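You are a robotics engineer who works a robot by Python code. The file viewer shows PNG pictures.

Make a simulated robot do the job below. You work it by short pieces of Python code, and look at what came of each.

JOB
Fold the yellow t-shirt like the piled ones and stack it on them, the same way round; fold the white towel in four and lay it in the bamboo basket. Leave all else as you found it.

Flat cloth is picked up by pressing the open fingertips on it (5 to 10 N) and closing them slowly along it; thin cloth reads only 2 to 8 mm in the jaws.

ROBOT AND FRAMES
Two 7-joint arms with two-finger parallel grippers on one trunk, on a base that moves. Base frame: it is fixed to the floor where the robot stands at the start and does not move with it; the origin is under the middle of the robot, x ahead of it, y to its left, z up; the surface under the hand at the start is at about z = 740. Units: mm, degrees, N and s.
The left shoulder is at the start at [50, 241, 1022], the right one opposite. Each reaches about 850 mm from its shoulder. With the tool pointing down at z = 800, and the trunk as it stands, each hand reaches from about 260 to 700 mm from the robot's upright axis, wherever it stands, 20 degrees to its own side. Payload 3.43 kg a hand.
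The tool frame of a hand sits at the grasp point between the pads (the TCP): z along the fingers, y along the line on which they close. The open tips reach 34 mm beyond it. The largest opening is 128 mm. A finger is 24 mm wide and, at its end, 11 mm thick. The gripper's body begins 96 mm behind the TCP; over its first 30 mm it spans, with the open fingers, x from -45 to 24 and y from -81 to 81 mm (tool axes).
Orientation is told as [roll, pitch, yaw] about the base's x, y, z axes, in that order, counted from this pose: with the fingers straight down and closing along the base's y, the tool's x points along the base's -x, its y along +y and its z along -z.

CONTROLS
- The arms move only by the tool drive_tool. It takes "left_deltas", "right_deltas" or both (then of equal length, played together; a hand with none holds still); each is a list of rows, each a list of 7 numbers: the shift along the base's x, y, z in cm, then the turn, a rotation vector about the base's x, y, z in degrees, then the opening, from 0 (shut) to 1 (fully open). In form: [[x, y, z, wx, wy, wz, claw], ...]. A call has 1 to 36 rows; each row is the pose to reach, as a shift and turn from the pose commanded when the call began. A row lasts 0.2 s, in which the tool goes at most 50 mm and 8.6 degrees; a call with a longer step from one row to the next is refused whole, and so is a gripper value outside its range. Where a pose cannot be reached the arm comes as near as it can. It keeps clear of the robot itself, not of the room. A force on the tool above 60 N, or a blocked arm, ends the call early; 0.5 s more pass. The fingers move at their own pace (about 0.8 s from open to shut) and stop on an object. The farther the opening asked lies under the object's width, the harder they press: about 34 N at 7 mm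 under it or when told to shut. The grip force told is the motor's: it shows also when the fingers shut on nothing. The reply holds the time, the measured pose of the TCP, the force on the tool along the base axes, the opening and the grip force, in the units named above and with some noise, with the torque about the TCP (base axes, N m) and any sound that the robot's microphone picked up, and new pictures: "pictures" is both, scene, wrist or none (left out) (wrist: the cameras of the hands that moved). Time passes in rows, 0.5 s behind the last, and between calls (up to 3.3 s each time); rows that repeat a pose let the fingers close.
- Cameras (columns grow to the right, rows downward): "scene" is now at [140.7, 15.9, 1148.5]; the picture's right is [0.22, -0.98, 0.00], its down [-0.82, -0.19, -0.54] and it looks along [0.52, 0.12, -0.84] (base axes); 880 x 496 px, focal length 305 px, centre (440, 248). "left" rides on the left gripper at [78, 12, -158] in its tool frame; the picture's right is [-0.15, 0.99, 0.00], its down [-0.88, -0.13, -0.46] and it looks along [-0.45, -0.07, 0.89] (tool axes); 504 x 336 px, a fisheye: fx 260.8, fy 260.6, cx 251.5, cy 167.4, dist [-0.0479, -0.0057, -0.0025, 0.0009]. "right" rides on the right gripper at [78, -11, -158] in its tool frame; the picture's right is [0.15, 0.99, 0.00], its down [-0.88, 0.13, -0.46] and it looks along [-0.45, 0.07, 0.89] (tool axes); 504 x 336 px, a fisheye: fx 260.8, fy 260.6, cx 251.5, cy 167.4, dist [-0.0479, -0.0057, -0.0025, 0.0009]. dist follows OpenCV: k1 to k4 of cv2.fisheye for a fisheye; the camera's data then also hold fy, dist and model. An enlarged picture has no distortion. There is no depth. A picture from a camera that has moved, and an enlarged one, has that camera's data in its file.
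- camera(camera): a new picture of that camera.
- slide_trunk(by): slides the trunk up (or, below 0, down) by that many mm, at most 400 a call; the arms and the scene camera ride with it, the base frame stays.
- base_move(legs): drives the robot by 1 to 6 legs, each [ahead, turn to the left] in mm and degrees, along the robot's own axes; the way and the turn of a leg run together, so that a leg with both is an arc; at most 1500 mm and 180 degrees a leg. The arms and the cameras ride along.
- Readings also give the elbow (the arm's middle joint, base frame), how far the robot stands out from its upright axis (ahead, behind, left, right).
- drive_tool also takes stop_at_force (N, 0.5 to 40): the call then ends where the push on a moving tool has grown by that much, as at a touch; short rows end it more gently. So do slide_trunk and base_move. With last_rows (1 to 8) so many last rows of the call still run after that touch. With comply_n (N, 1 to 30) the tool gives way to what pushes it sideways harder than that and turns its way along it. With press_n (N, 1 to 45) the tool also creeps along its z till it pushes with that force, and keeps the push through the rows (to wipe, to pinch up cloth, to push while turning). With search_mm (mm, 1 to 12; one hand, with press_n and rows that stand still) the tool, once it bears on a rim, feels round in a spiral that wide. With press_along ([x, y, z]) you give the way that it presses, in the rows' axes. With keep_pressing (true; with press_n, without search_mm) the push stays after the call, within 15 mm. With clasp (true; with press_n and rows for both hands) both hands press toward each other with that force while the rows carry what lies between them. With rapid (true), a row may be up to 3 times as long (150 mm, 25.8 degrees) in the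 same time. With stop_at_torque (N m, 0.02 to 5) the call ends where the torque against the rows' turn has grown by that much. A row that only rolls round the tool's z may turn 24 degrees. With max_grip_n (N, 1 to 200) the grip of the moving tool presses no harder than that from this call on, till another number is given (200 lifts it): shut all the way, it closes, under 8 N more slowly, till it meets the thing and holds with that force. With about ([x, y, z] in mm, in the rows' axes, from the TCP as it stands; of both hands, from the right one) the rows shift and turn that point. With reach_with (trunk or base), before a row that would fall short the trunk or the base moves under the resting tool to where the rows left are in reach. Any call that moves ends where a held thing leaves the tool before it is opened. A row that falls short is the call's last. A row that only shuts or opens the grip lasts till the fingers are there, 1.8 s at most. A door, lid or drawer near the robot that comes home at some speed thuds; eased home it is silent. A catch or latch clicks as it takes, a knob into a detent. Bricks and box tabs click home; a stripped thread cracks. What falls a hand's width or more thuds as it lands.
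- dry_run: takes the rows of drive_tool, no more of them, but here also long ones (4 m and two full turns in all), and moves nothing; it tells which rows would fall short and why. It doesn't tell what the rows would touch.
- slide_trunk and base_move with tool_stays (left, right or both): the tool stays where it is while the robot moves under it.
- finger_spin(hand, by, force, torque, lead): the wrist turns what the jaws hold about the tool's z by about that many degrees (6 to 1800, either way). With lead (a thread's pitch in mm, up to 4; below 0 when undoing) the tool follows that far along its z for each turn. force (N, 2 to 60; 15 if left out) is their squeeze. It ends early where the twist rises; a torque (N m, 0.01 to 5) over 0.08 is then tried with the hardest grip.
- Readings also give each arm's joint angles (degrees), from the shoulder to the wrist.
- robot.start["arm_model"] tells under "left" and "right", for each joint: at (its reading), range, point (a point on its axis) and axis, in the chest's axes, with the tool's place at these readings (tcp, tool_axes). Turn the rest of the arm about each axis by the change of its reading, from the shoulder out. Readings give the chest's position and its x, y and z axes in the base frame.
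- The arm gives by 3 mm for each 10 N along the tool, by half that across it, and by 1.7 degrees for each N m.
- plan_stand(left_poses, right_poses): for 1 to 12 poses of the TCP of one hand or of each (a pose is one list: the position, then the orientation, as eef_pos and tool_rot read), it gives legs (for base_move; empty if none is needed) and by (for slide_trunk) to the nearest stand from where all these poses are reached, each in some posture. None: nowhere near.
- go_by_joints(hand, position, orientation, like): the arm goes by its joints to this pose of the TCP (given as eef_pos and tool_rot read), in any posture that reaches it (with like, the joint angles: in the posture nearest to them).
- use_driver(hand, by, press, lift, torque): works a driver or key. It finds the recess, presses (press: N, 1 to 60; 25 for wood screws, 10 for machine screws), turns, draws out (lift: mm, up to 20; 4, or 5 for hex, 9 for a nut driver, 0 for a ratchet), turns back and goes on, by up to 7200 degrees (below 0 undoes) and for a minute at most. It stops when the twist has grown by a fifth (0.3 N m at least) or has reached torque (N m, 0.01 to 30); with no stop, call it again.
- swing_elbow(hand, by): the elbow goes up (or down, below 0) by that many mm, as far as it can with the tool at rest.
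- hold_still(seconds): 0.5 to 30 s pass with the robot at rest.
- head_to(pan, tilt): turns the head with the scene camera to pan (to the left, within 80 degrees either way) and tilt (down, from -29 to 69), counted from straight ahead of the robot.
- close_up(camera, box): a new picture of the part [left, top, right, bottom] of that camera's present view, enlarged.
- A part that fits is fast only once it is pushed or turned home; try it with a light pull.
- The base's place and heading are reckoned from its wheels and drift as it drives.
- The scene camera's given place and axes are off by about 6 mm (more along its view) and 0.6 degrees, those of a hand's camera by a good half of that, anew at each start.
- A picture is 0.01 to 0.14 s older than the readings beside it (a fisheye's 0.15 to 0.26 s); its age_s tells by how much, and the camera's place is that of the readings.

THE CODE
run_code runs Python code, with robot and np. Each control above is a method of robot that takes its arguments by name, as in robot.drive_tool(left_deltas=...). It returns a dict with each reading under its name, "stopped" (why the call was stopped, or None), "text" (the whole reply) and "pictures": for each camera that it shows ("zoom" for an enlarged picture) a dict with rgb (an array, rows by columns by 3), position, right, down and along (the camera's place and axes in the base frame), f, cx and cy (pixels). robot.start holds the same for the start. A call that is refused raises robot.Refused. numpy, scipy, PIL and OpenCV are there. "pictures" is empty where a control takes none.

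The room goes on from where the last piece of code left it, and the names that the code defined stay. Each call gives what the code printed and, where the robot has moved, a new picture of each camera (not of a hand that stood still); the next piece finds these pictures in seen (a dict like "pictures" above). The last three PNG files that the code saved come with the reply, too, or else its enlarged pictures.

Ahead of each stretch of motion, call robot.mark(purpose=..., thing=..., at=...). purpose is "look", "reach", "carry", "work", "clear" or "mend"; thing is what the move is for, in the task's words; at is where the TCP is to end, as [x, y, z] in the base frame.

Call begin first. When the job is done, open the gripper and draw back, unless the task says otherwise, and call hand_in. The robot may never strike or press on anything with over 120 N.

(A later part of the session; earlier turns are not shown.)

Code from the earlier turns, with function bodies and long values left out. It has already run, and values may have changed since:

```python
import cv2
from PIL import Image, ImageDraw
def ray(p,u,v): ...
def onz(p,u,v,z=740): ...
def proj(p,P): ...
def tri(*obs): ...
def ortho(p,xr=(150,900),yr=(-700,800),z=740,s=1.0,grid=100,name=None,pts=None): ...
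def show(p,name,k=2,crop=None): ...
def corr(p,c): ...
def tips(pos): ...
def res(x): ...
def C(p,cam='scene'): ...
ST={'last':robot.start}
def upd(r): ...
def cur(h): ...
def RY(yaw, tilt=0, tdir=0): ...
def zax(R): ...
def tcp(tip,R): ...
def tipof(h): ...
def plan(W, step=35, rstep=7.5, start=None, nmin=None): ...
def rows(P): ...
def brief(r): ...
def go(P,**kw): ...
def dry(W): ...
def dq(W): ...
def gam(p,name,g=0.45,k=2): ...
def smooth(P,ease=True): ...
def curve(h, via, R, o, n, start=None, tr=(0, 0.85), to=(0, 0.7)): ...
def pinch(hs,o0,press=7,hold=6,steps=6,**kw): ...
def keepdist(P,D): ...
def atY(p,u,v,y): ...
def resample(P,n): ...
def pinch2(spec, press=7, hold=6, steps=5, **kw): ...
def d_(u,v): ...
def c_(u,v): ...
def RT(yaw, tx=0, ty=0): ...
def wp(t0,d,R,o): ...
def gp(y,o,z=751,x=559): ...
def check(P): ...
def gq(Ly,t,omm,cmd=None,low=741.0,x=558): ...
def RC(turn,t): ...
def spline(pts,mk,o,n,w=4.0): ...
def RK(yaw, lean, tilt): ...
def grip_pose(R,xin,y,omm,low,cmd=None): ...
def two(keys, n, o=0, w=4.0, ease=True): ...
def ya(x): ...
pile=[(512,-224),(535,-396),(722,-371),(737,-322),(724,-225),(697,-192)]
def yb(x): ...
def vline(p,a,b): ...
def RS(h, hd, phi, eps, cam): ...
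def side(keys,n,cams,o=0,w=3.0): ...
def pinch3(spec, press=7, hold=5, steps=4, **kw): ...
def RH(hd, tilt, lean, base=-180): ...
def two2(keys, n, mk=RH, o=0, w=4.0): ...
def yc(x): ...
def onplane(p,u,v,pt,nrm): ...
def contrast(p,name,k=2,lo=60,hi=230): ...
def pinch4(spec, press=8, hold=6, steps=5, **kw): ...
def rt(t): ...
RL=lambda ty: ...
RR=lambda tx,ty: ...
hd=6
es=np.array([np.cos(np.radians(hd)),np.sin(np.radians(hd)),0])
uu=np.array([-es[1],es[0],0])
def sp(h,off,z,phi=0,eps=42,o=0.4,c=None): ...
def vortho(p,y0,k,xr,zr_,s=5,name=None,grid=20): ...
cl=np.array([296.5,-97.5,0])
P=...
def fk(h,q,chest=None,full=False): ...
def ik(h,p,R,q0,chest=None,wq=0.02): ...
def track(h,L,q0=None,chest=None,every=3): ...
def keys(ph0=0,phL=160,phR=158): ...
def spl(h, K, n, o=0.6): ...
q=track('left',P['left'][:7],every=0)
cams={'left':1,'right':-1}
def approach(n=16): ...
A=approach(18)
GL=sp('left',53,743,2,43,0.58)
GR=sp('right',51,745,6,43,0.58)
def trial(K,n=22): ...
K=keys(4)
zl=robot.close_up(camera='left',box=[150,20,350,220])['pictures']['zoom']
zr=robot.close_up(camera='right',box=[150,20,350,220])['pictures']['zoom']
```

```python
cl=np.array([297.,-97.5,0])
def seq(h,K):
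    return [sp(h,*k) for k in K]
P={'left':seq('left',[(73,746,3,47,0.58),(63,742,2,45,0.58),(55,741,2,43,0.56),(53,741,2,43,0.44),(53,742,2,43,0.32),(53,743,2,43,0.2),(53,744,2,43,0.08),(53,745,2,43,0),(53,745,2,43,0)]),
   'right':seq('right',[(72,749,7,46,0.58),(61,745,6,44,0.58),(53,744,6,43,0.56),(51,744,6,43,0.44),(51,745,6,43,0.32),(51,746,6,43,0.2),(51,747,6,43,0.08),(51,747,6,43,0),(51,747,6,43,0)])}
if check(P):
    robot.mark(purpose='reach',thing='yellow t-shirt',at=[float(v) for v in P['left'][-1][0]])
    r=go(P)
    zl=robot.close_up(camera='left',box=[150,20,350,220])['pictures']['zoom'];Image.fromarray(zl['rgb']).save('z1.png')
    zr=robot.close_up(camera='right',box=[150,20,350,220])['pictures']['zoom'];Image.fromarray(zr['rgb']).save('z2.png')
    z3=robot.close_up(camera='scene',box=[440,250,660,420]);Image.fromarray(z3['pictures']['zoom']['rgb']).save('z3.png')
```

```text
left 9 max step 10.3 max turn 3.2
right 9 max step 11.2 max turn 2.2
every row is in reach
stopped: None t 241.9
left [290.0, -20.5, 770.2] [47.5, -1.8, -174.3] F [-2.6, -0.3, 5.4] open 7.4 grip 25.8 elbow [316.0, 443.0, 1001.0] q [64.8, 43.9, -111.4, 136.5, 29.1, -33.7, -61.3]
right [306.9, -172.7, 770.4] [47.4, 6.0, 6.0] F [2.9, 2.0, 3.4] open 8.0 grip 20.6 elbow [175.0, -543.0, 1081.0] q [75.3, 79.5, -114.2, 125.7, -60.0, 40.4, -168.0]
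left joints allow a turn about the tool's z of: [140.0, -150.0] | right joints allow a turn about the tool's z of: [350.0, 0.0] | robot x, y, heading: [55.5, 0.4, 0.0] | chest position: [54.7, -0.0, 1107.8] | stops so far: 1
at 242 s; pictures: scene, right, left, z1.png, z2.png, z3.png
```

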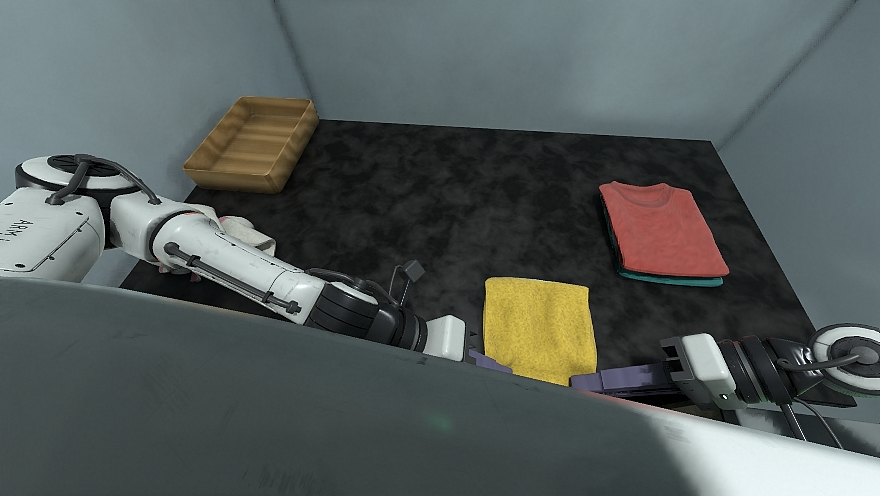

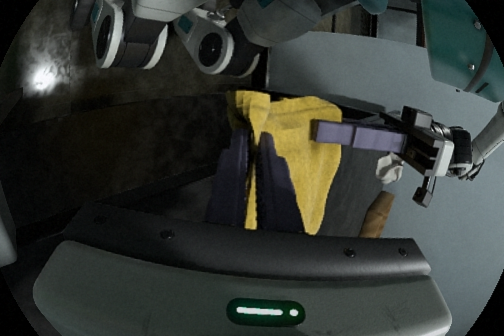

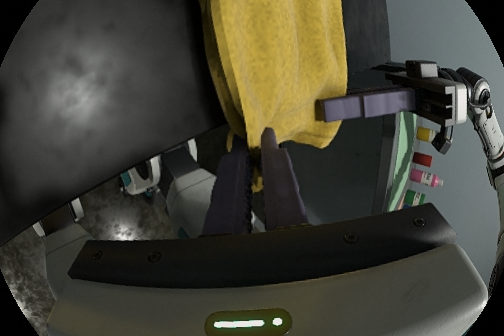

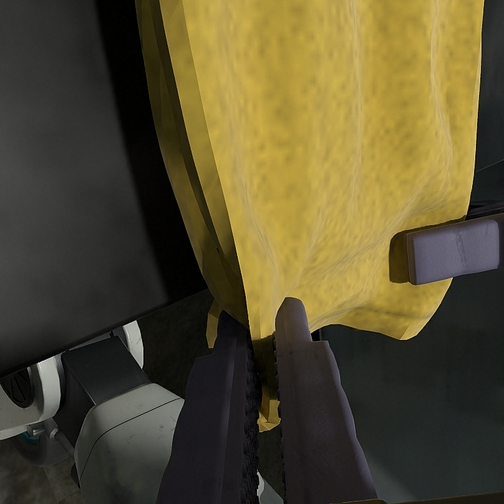

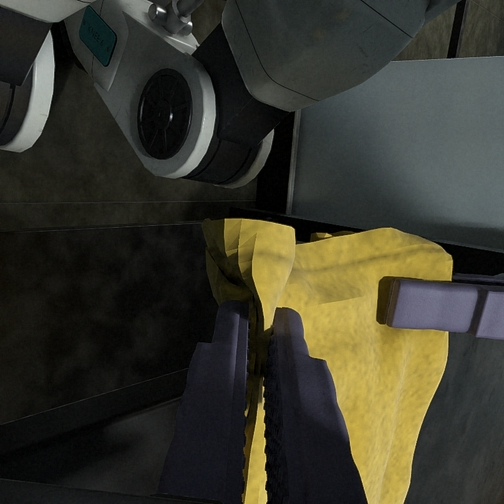

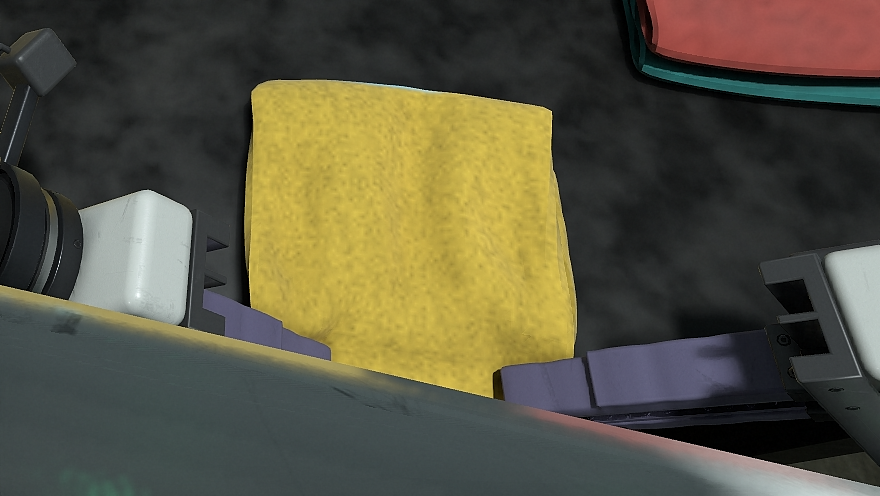

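```python
ps=C(robot.camera(camera='scene')['pictures']['scene'])
zp=C(robot.close_up(camera='scene',box=[570,160,760,310])['pictures']['zoom'])
ortho(zp,xr=(480,780),yr=(-440,-150),z=771,s=3,grid=50,name='op.png',pts=pile)
ortho(C(z3['pictures']['zoom']),xr=(280,500),yr=(-220,30),z=755,s=3,grid=50,name='o.png')
tl=tipof('left');tr_=tipof('right');print(tl,tr_,(tl+tr_)/2,np.linalg.norm(tl-tr_))
c0=(tl+tr_)/2;D0=float(np.linalg.norm(tl-tr_))
K1=[(c0[0],c0[1],746,6,D0,2,43,6,43),(308,-97,795,6,D0,20,41,22,40),(350,-100,880,6,D0,55,28,55,20),(420,-135,950,6,D0+2,88,8,90,-8),(480,-220,985,7,D0+2,102,-8,105,-30),(540,-303,975,8.5,D0+2,108,-16,112,-45)]
K2=[K1[-1],(560,-300,935,8.5,D0+2,115,-22,119,-50),(625,-291,900,8.5,D0+2,133,-34,136,-55),(675,-283,845,8.5,D0+2,152,-42,150,-56),(694,-280.5,793,8.5,D0+2,165,-46,160,-56)]
Q1=side(K1,22,cams);Q2=side(K2,13,cams)
check(Q1)
print(dq({h:Q1[h]+Q2[h] for h in Q1}))
```

```text
[291.8 -45.5 747.2] [ 301.9 -148.1  747.5] [296.8 -96.8 747.4] 103.04459050647603
left 22 max step 26.6 max turn 8.2
right 22 max step 26.3 max turn 9.5
every row is in reach
every row is in reach
at 242 s; pictures: scene, op.png, o.png
```

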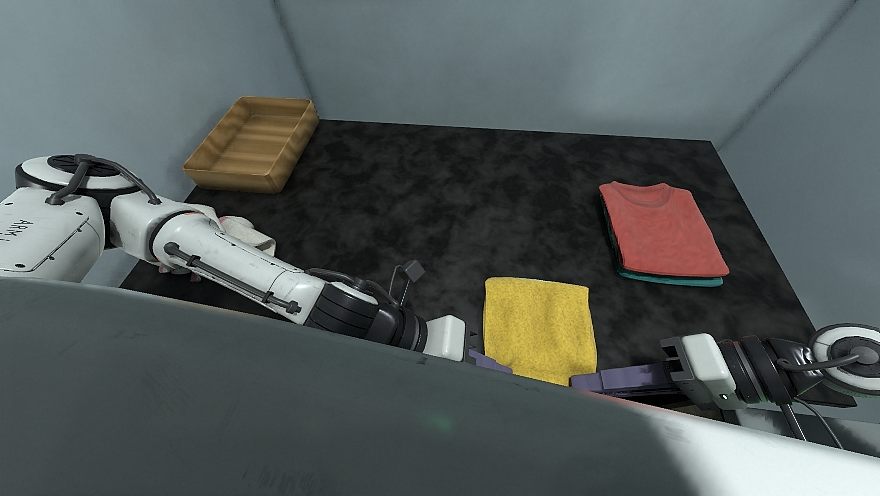

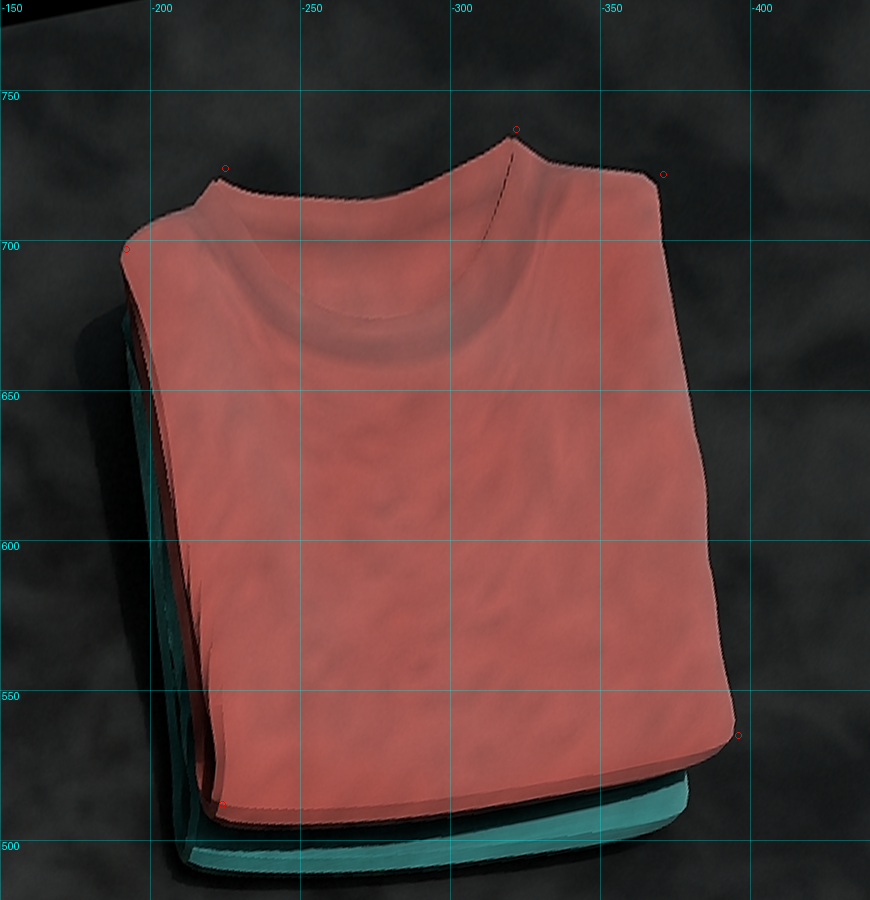

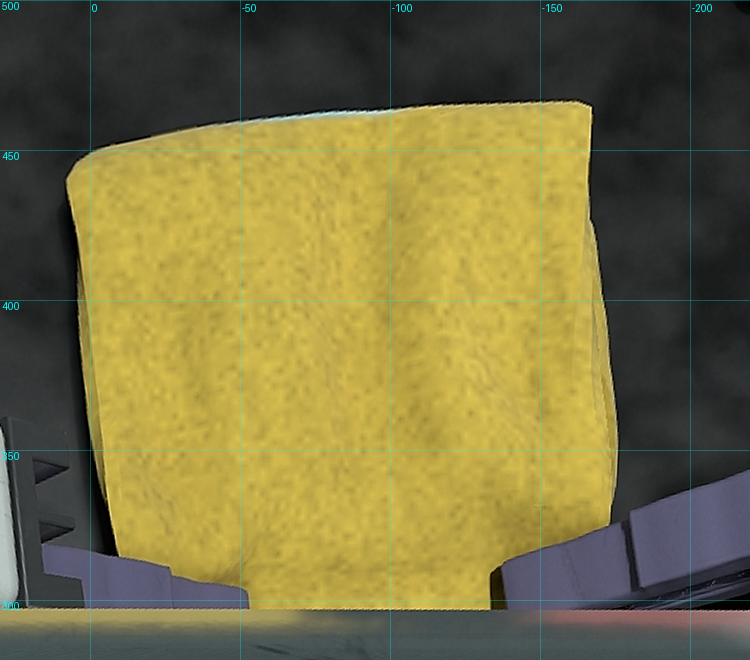

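```python
K1[-1]=(535,-305.5,968,8.7,D0+2,108,-16,112,-45)
Q1=side(K1,26,cams)
if check(Q1):
    robot.mark(purpose='carry',thing='yellow t-shirt',at=[535.,-305.,968.])
    r=go(Q1)
    ps=C(robot.camera(camera='scene')['pictures']['scene'])
    zs=C(robot.close_up(camera='scene',box=[560,60,880,310])['pictures']['zoom']);Image.fromarray(zs['rgb']).save('z3.png')
    pl=C(robot.camera(camera='left')['pictures']['left'],'left');pr=C(robot.camera(camera='right')['pictures']['right'],'right')
    show(pl,'l.png',2);show(pr,'r.png',2)
```

```text
left 26 max step 22.9 max turn 7.0
right 26 max step 22.5 max turn 8.0
every row is in reach
stopped: None t 247.7
left [513.2, -222.5, 969.1] [-74.6, -71.8, 8.8] F [-1.1, 1.2, 2.2] open 6.8 grip 23.1 elbow [409.0, 284.0, 1063.0] q [82.4, 11.6, -103.9, 101.3, 152.5, 26.5, -51.4]
right [524.9, -384.3, 976.7] [-45.1, 68.1, -171.1] F [2.9, 3.9, 2.7] open 7.4 grip 19.8 elbow [106.0, -552.0, 1105.0] q [85.5, 93.5, -98.2, 93.1, -10.3, 54.7, -79.1]
left joints allow a turn about the tool's z of: [140.0, -240.0] | right joints allow a turn about the tool's z of: [250.0, -90.0] | robot x, y, heading: [55.5, 0.5, 0.0] | chest position: [55.1, 0.1, 1108.0] | stops so far: 1
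at 248 s; pictures: scene, right, left, z3.png, l.png, r.png
```

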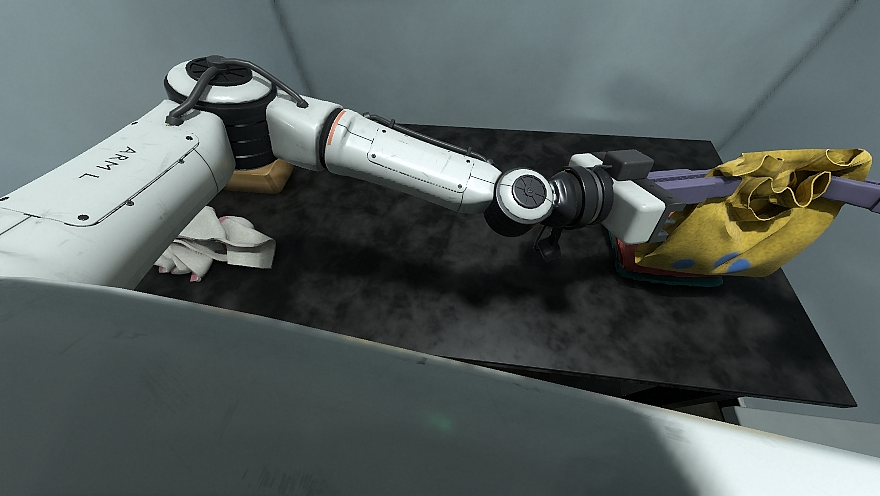

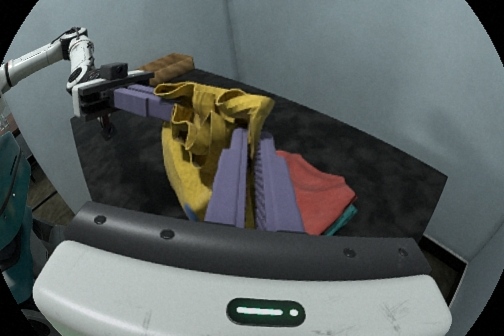

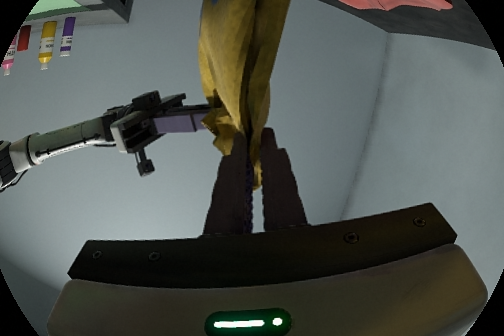

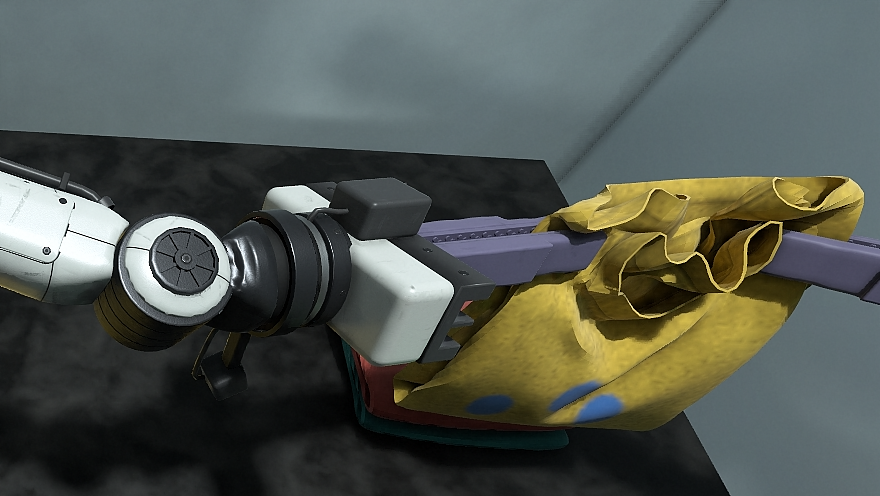

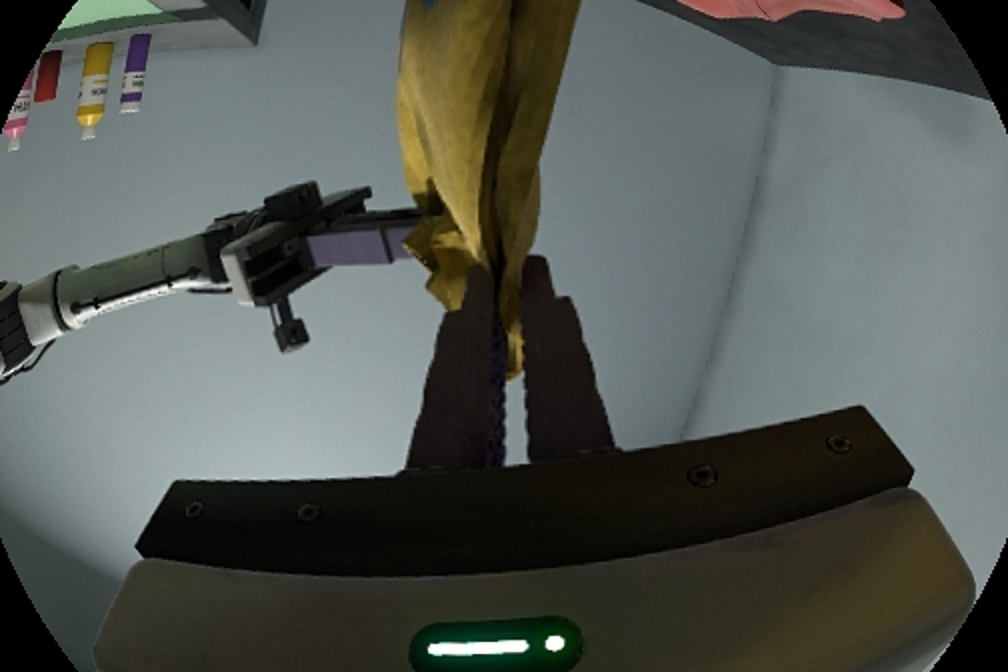

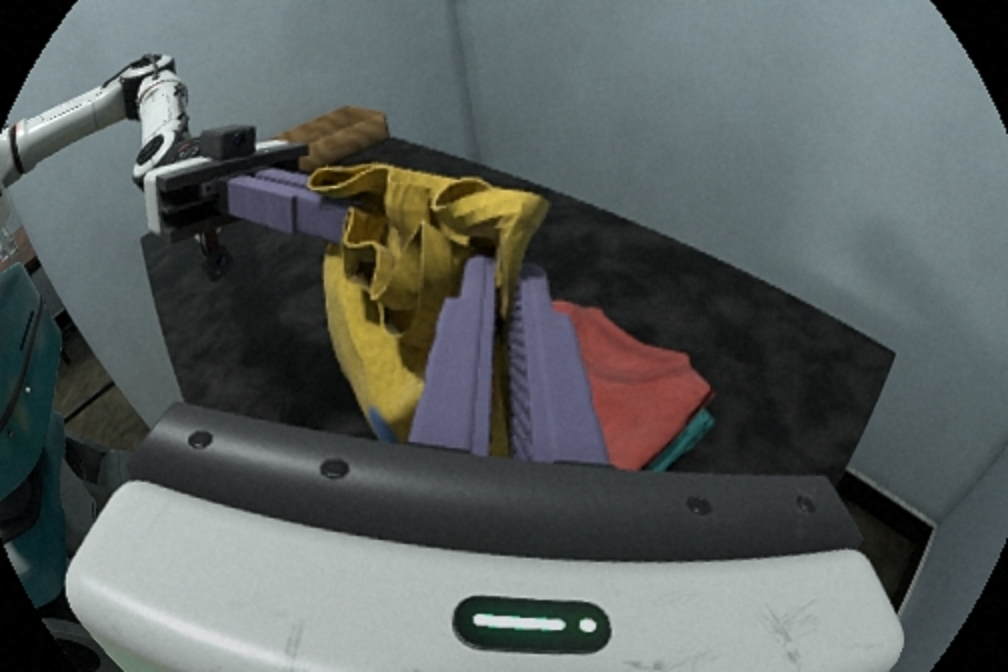

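```python
for uv in[(395,402),(450,418),(540,428),(650,432),(680,413)]:
    print(uv,[onz(zs,*uv,z).round() for z in(800,808,816,830)])
zl=C(robot.close_up(camera='left',box=[150,0,350,160])['pictures']['zoom'],'left');Image.fromarray(zl['rgb']).save('z1.png')
print(pl['position'],pr['position'],tipof('left'),tipof('right'))
def vo2(p,c,name):
    xs=np.arange(420,640,1/4);zz=np.arange(1020,760,-1/4);Z,X=np.meshgrid(zz,xs,indexing='ij')
    u,v=proj(p,np.stack([X,c+0.153*(X-535),Z],-1))
    im=cv2.remap(np.ascontiguousarray(p['rgb']),np.nan_to_num(u,nan=-9).astype(np.float32),np.nan_to_num(v,nan=-9).astype(np.float32),cv2.INTER_CUBIC)
    I=Image.fromarray(im);D=ImageDraw.Draw(I,'RGBA')
    for x in range(420,641,20):D.line([((x-420)*4,0),((x-420)*4,I.height)],fill=(0,255,255,70));D.text(((x-420)*4+2,2),str(x),fill=(0,255,255,255))
    for z in range(760,1021,20):D.line([(0,(1020-z)*4),(I.width,(1020-z)*4)],fill=(0,255,255,70));D.text((2,(1020-z)*4),str(z),fill=(0,255,255,255))
    I.save(name)
vo2(pl,-220,'v.png')
```

```text
(395, 402) [array([ 502., -226.,  800.]), array([ 497., -222.,  808.]), array([ 491., -217.,  816.]), array([ 481., -209.,  830.])]
(450, 418) [array([ 496., -267.,  800.]), array([ 490., -262.,  808.]), array([ 485., -257.,  816.]), array([ 475., -248.,  830.])]
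(540, 428) [array([ 501., -335.,  800.]), array([ 495., -329.,  808.]), array([ 490., -322.,  816.]), array([ 480., -311.,  830.])]
(650, 432) [array([ 515., -418.,  800.]), array([ 509., -410.,  808.]), array([ 503., -402.,  816.]), array([ 493., -388.,  830.])]
(680, 413) [array([ 538., -447.,  800.]), array([ 532., -439.,  808.]), array([ 526., -430.,  816.]), array([ 515., -415.,  830.])]
[435.5 -79.6 907.2] [ 459.1 -500.2 1093.8] [ 526.7 -253.6  966.3] [ 543.2 -357.1  967.7]
at 248 s; pictures: z1.png, v.png
```

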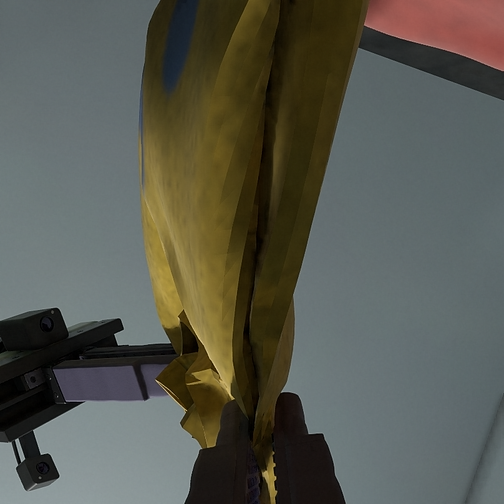

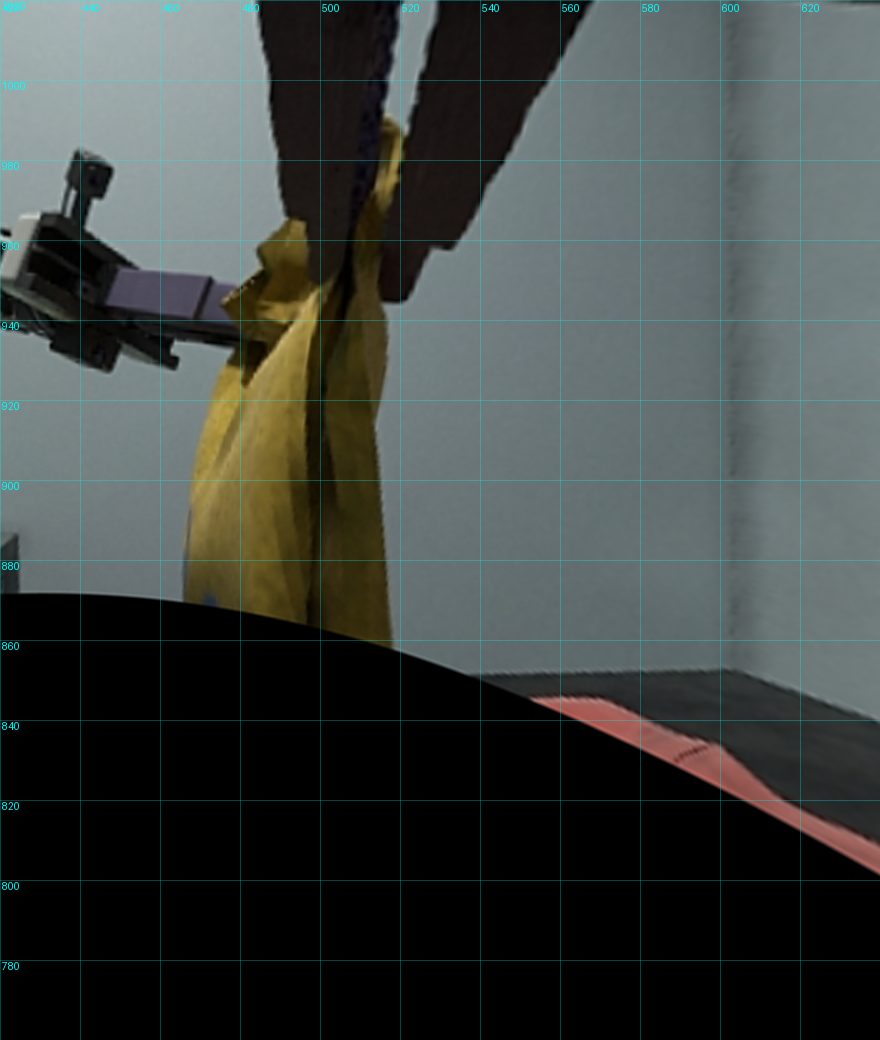

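```python
yy=lambda x:-308+(x-524)*0.153
DD=D0+3
K2=[K1[-1],(556,yy(556),937,8.7,DD,116,-22,118,-49),(594,yy(594),902,8.7,DD,127,-30,129,-53),(638,yy(638),864,8.7,DD,141,-38,141,-55)]
K3=[K2[-1],(670,yy(670),824,8.7,DD,156,-43,153,-55),(683,yy(683),792,8.7,DD,167,-45,162,-54)]
Q2=side(K2,11,cams);Q3=side(K3,8,cams)
print(dq({h:Q2[h]+Q3[h] for h in Q2}))
if check(Q2):
    robot.mark(purpose='carry',thing='yellow t-shirt',at=[683.,-284.,792.])
    r=go(Q2)
    zs=C(robot.close_up(camera='scene',box=[540,90,800,310])['pictures']['zoom']);Image.fromarray(zs['rgb']).save('z3.png')
    pl=C(robot.camera(camera='left')['pictures']['left'],'left');pr=C(robot.camera(camera='right')['pictures']['right'],'right')
    show(pl,'l.png',2)
    ortho(zs,xr=(480,780),yr=(-440,-150),z=780,s=3,grid=50,name='op.png',pts=pile)
```

```text
every row is in reach
left 11 max step 14.3 max turn 4.1
right 11 max step 15.2 max turn 3.6
every row is in reach
stopped: None t 250.5
left [613.0, -214.3, 880.7] [-52.3, -39.3, 8.7] F [-2.8, -1.6, 1.8] open 6.8 grip 23.6 elbow [391.0, 155.0, 1193.0] q [109.6, -13.7, -140.2, 79.0, 163.4, 18.4, 18.0]
right [632.1, -363.6, 885.5] [-35.3, 38.8, -171.3] F [0.9, 3.9, 3.4] open 7.6 grip 19.9 elbow [241.0, -520.0, 1105.0] q [91.5, 67.6, -106.0, 72.9, -34.7, 52.6, -40.3]
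left joints allow a turn about the tool's z of: [10.0, -150.0] | right joints allow a turn about the tool's z of: [230.0, -140.0] | robot x, y, heading: [55.5, 0.5, 0.0] | chest position: [55.0, 0.1, 1107.4] | stops so far: 1
at 251 s; pictures: scene, right, left, z3.png, l.png, op.png
```

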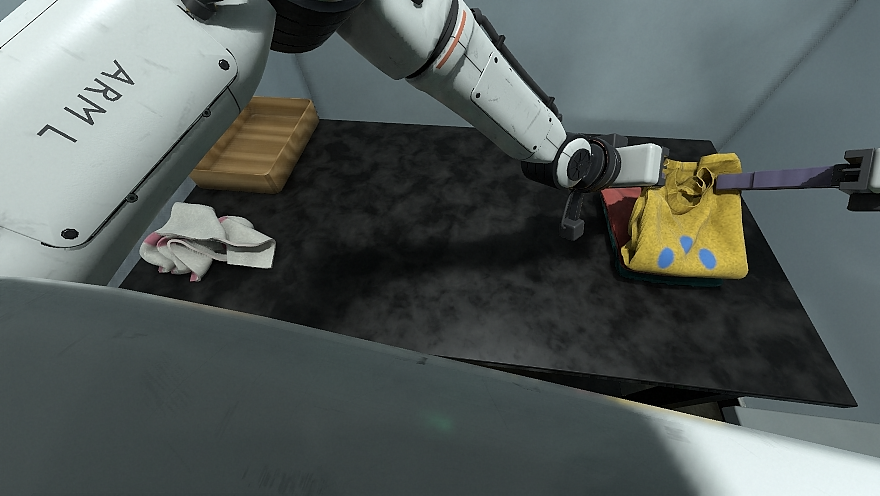

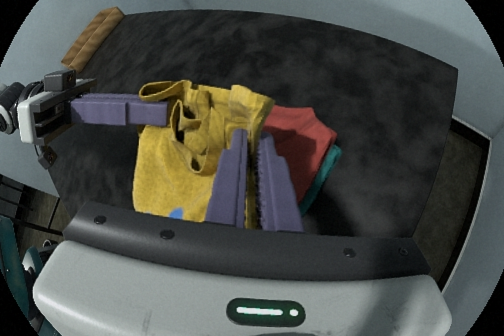

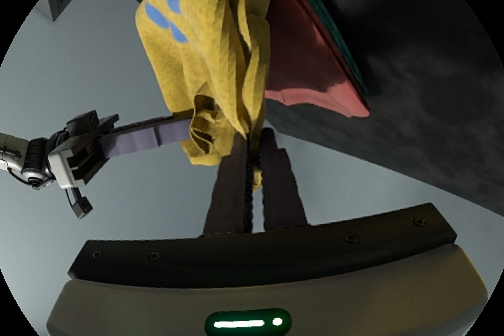

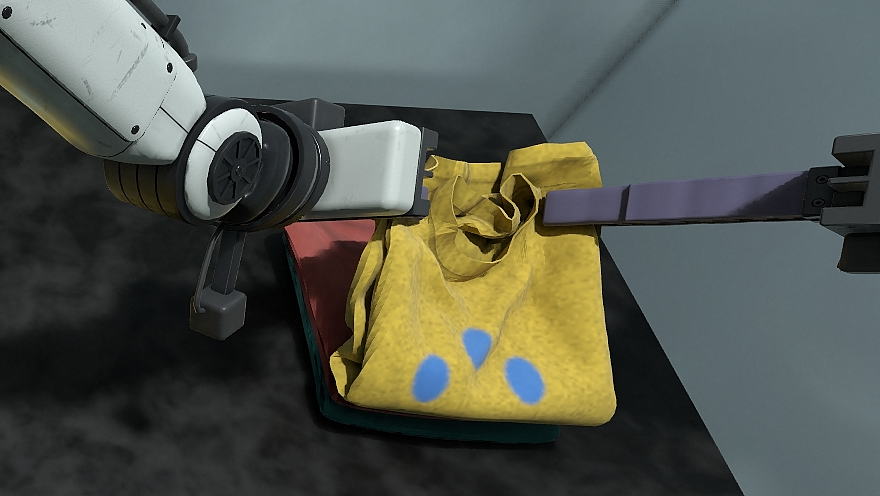

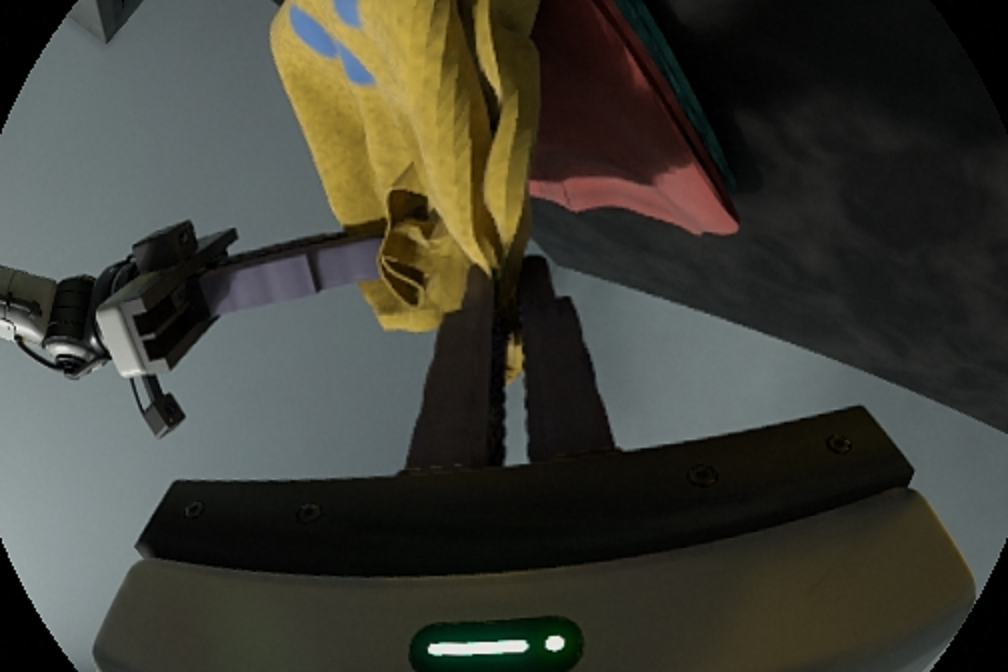

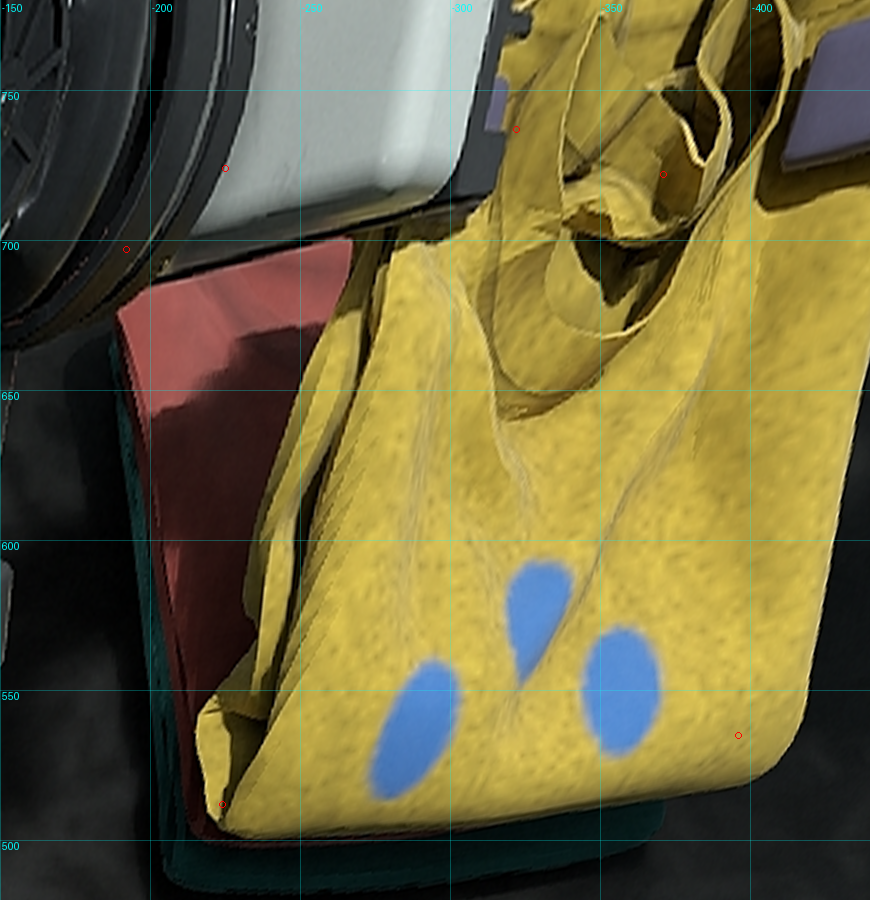

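```python
K3=[K2[-1],(668,yy(668),825,8.7,DD+1,156,-43,153,-55),(681,yy(681),793,8.7,DD+2,168,-44,163,-53)]
Q3=side(K3,8,cams)
if check(Q3):
    r=go(Q3)
    zs=C(robot.close_up(camera='scene',box=[550,120,790,310])['pictures']['zoom']);Image.fromarray(zs['rgb']).save('z3.png')
    pl=C(robot.camera(camera='left')['pictures']['left'],'left');pr=C(robot.camera(camera='right')['pictures']['right'],'right')
    show(pl,'l.png',2);show(pr,'r.png',2)
```

```text
left 8 max step 11.7 max turn 3.9
right 8 max step 12.0 max turn 3.2
right hand would fall short: row 8 (row 8: the arm is stretched; short by 5.0 mm and 1.0 degrees; the last pose is in reach with the trunk moved by -50.0 mm; with reach_with the robot looks for a place from which the rows are in reach)
at 255 s; pictures: scene
```

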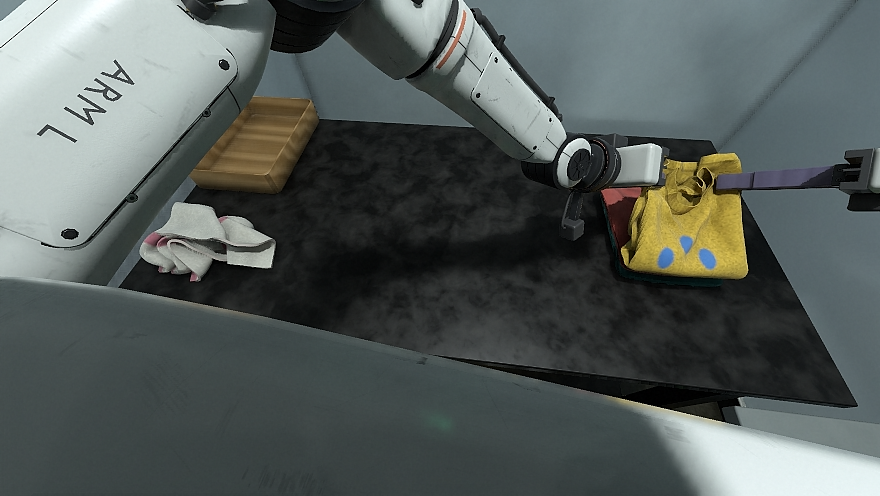

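```python
K3=[K2[-1],(668,yy(668),825,8.7,DD+1,156,-43,151,-55),(681,yy(681),793,8.7,DD+2,168,-44,160,-55)]
Q3=side(K3,8,cams)
cE=np.array([681,yy(681),0]);u87=np.array([-np.sin(np.radians(8.7)),np.cos(np.radians(8.7)),0]);e87=np.array([u87[1],-u87[0],0])
def se(h,off,z,phi,eps,o,al=0):
    sg=1 if h=='left' else -1;R=RS(h,8.7,phi,eps,cams[h]);return (tcp(cE+sg*u87*off+e87*al+np.array([0,0,z]),R),R,o)
W={'left':[se('left',*k) for k in[(55,793,168,-44,0.10),(57,793,168,-44,0.16),(64,793,168,-44,0.17),(75,794,168,-44,0.17),(88,795,168,-44,0.17),(102,797,168,-44,0.17),(118,805,168,-45,0.17),(135,825,168,-48,0.2)]],
   'right':[se('right',*k) for k in[(55,793,160,-55,0.10),(57,793,160,-56,0.16),(64,794,160,-57,0.17),(75,794,159,-59,0.17),(88,795,158,-61,0.17),(102,797,157,-63,0.17),(118,805,156,-65,0.17),(132,825,155,-67,0.2,-5)]]}
print(dq({h:Q3[h]+W[h] for h in W}))
if check(Q3):
    r=go(Q3)
    zs=C(robot.close_up(camera='scene',box=[550,120,790,310])['pictures']['zoom']);Image.fromarray(zs['rgb']).save('z3.png')
    pl=C(robot.camera(camera='left')['pictures']['left'],'left');pr=C(robot.camera(camera='right')['pictures']['right'],'right')
    show(pl,'l.png',2);show(pr,'r.png',2)
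```

```text
every row is in reach
left 8 max step 11.7 max turn 3.9
right 8 max step 12.0 max turn 2.8
every row is in reach
stopped: None t 257.9
left [663.6, -208.0, 819.4] [-46.3, -11.9, 8.4] F [-0.7, -1.7, 7.1] open 7.2 grip 24.8 elbow [401.0, 151.0, 1079.0] q [86.5, -13.8, -122.2, 37.2, 150.9, -28.8, 24.3]
right [681.2, -357.8, 821.6] [-35.4, 20.2, -171.7] F [0.1, 4.9, 6.4] open 7.8 grip 20.4 elbow [355.0, -422.0, 1072.0] q [83.3, 39.2, -107.5, 28.3, -31.5, 75.4, -38.1]
left joints allow a turn about the tool's z of: [210.0, -150.0] | right joints allow a turn about the tool's z of: [220.0, -130.0] | robot x, y, heading: [55.5, 0.5, 0.0] | chest position: [54.2, 0.3, 1107.6] | stops so far: 1
at 258 s; pictures: scene, right, left, z3.png, l.png, r.png
```

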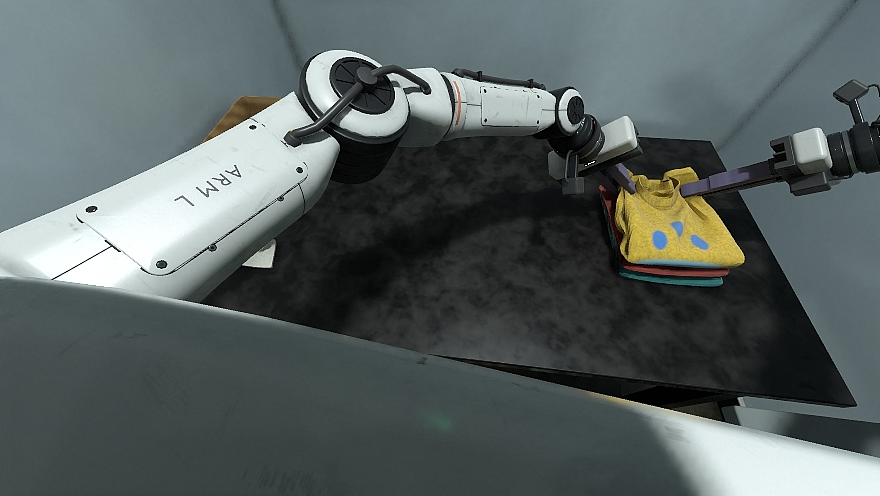

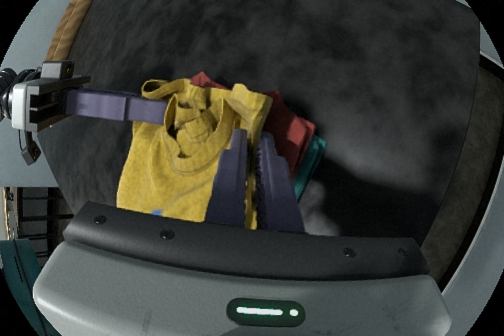

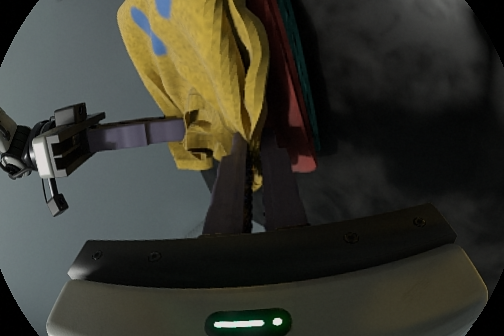

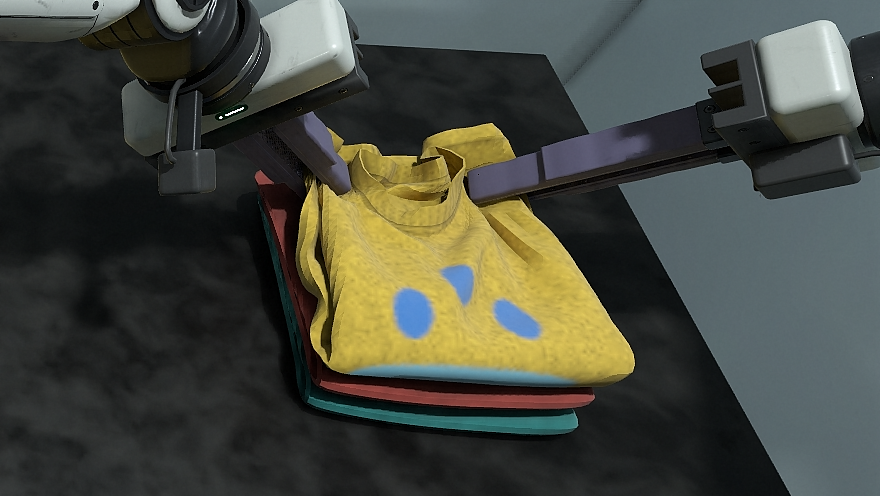

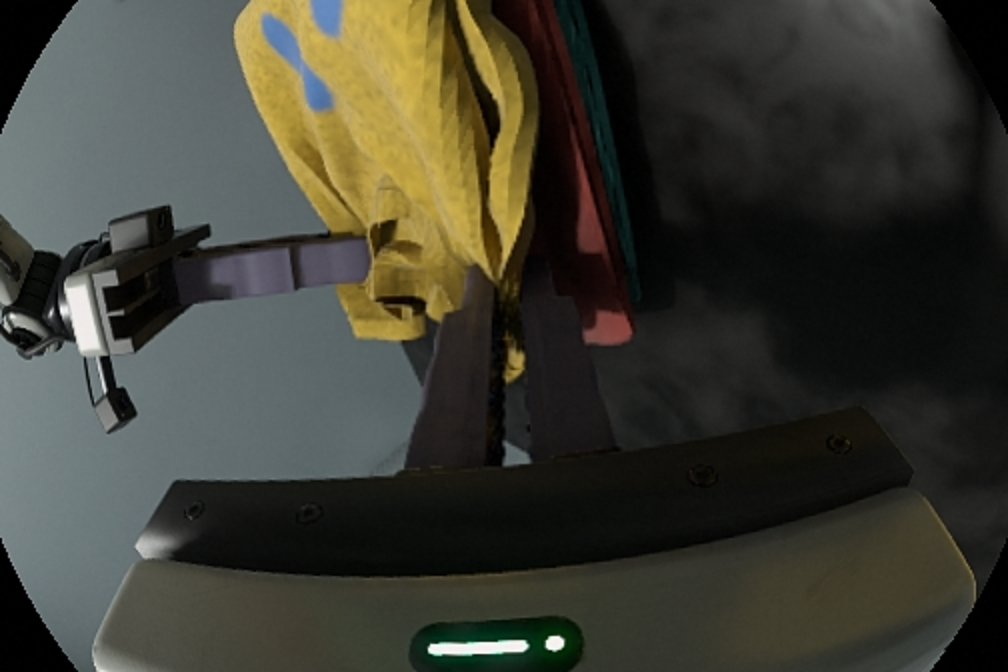

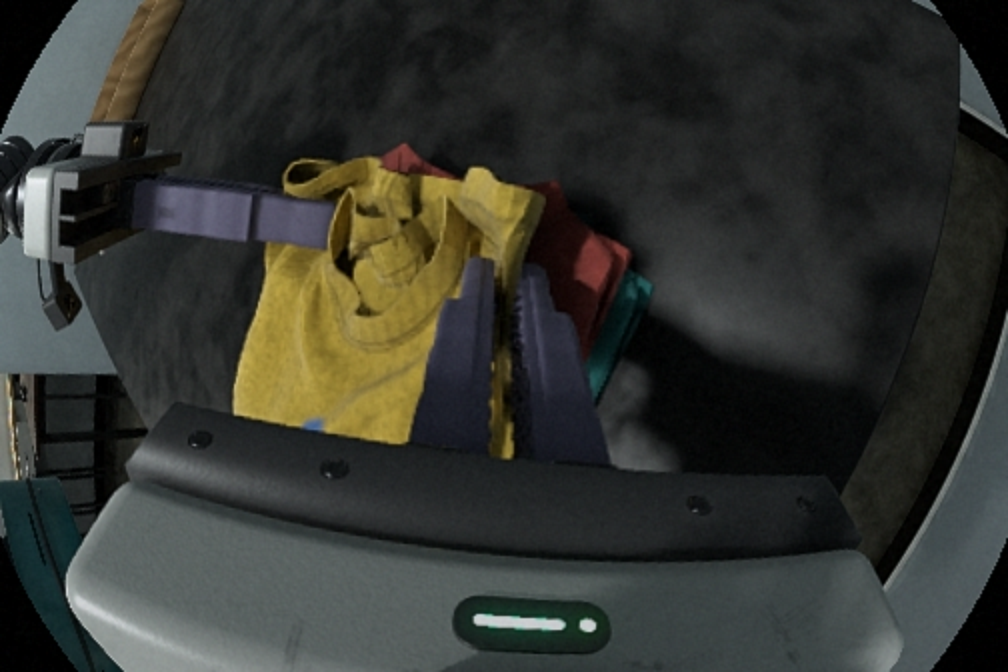

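```python
W={'left':[se('left',*k) for k in[(55,800,168,-44,0.10),(57,803,168,-44,0.16),(64,804,168,-44,0.17),(75,804,168,-44,0.17),(88,804,168,-44,0.17),(102,805,168,-44,0.17),(118,811,167,-45,0.17),(135,828,165,-48,0.17,-6),(150,852,162,-54,0.17,-20)]],
   'right':[se('right',*k) for k in[(55,799,160,-55,0.10),(57,802,160,-56,0.16),(64,803,160,-57,0.17),(75,803,159,-59,0.17),(88,803,158,-61,0.17),(102,804,157,-63,0.17),(118,810,156,-65,0.17),(132,828,155,-67,0.17,-8),(142,852,155,-70,0.17,-25)]]}
if check(W):
    robot.mark(purpose='clear',thing='yellow t-shirt',at=[float(v) for v in W['left'][-1][0]])
    r=go(W)
    zs=C(robot.close_up(camera='scene',box=[570,140,770,300])['pictures']['zoom']);Image.fromarray(zs['rgb']).save('z3.png')
    pl=C(robot.camera(camera='left')['pictures']['left'],'left');pr=C(robot.camera(camera='right')['pictures']['right'],'right')
    ortho(zs,xr=(480,780),yr=(-440,-150),z=795,s=3,grid=50,name='op.png',pts=pile)
    ortho(pr,xr=(480,780),yr=(-440,-150),z=795,s=3,grid=50,name='or.png',pts=pile)
```

```text
left 9 max step 32.7 max turn 6.7
right 9 max step 31.2 max turn 3.0
every row is in reach
stopped: None t 260.5
left [627.8, -117.4, 874.2] [-35.1, -17.7, 9.0] F [-3.5, 2.6, 2.7] open 22.0 grip 0.0 elbow [398.0, 219.0, 1209.0] q [111.7, -1.4, -133.2, 76.5, 126.6, -18.5, 61.8]
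right [667.1, -443.8, 878.9] [-19.3, 24.7, -171.0] F [1.4, 1.1, 1.8] open 21.3 grip 0.0 elbow [295.0, -486.0, 1130.0] q [99.3, 55.4, -115.2, 52.0, -46.8, 63.5, -28.3]
left joints allow a turn about the tool's z of: [240.0, -130.0] | right joints allow a turn about the tool's z of: [210.0, -150.0] | robot x, y, heading: [55.5, 0.5, 0.0] | chest position: [54.8, 0.0, 1107.9] | stops so far: 1
at 260 s; pictures: scene, right, left, z3.png, op.png, or.png
```

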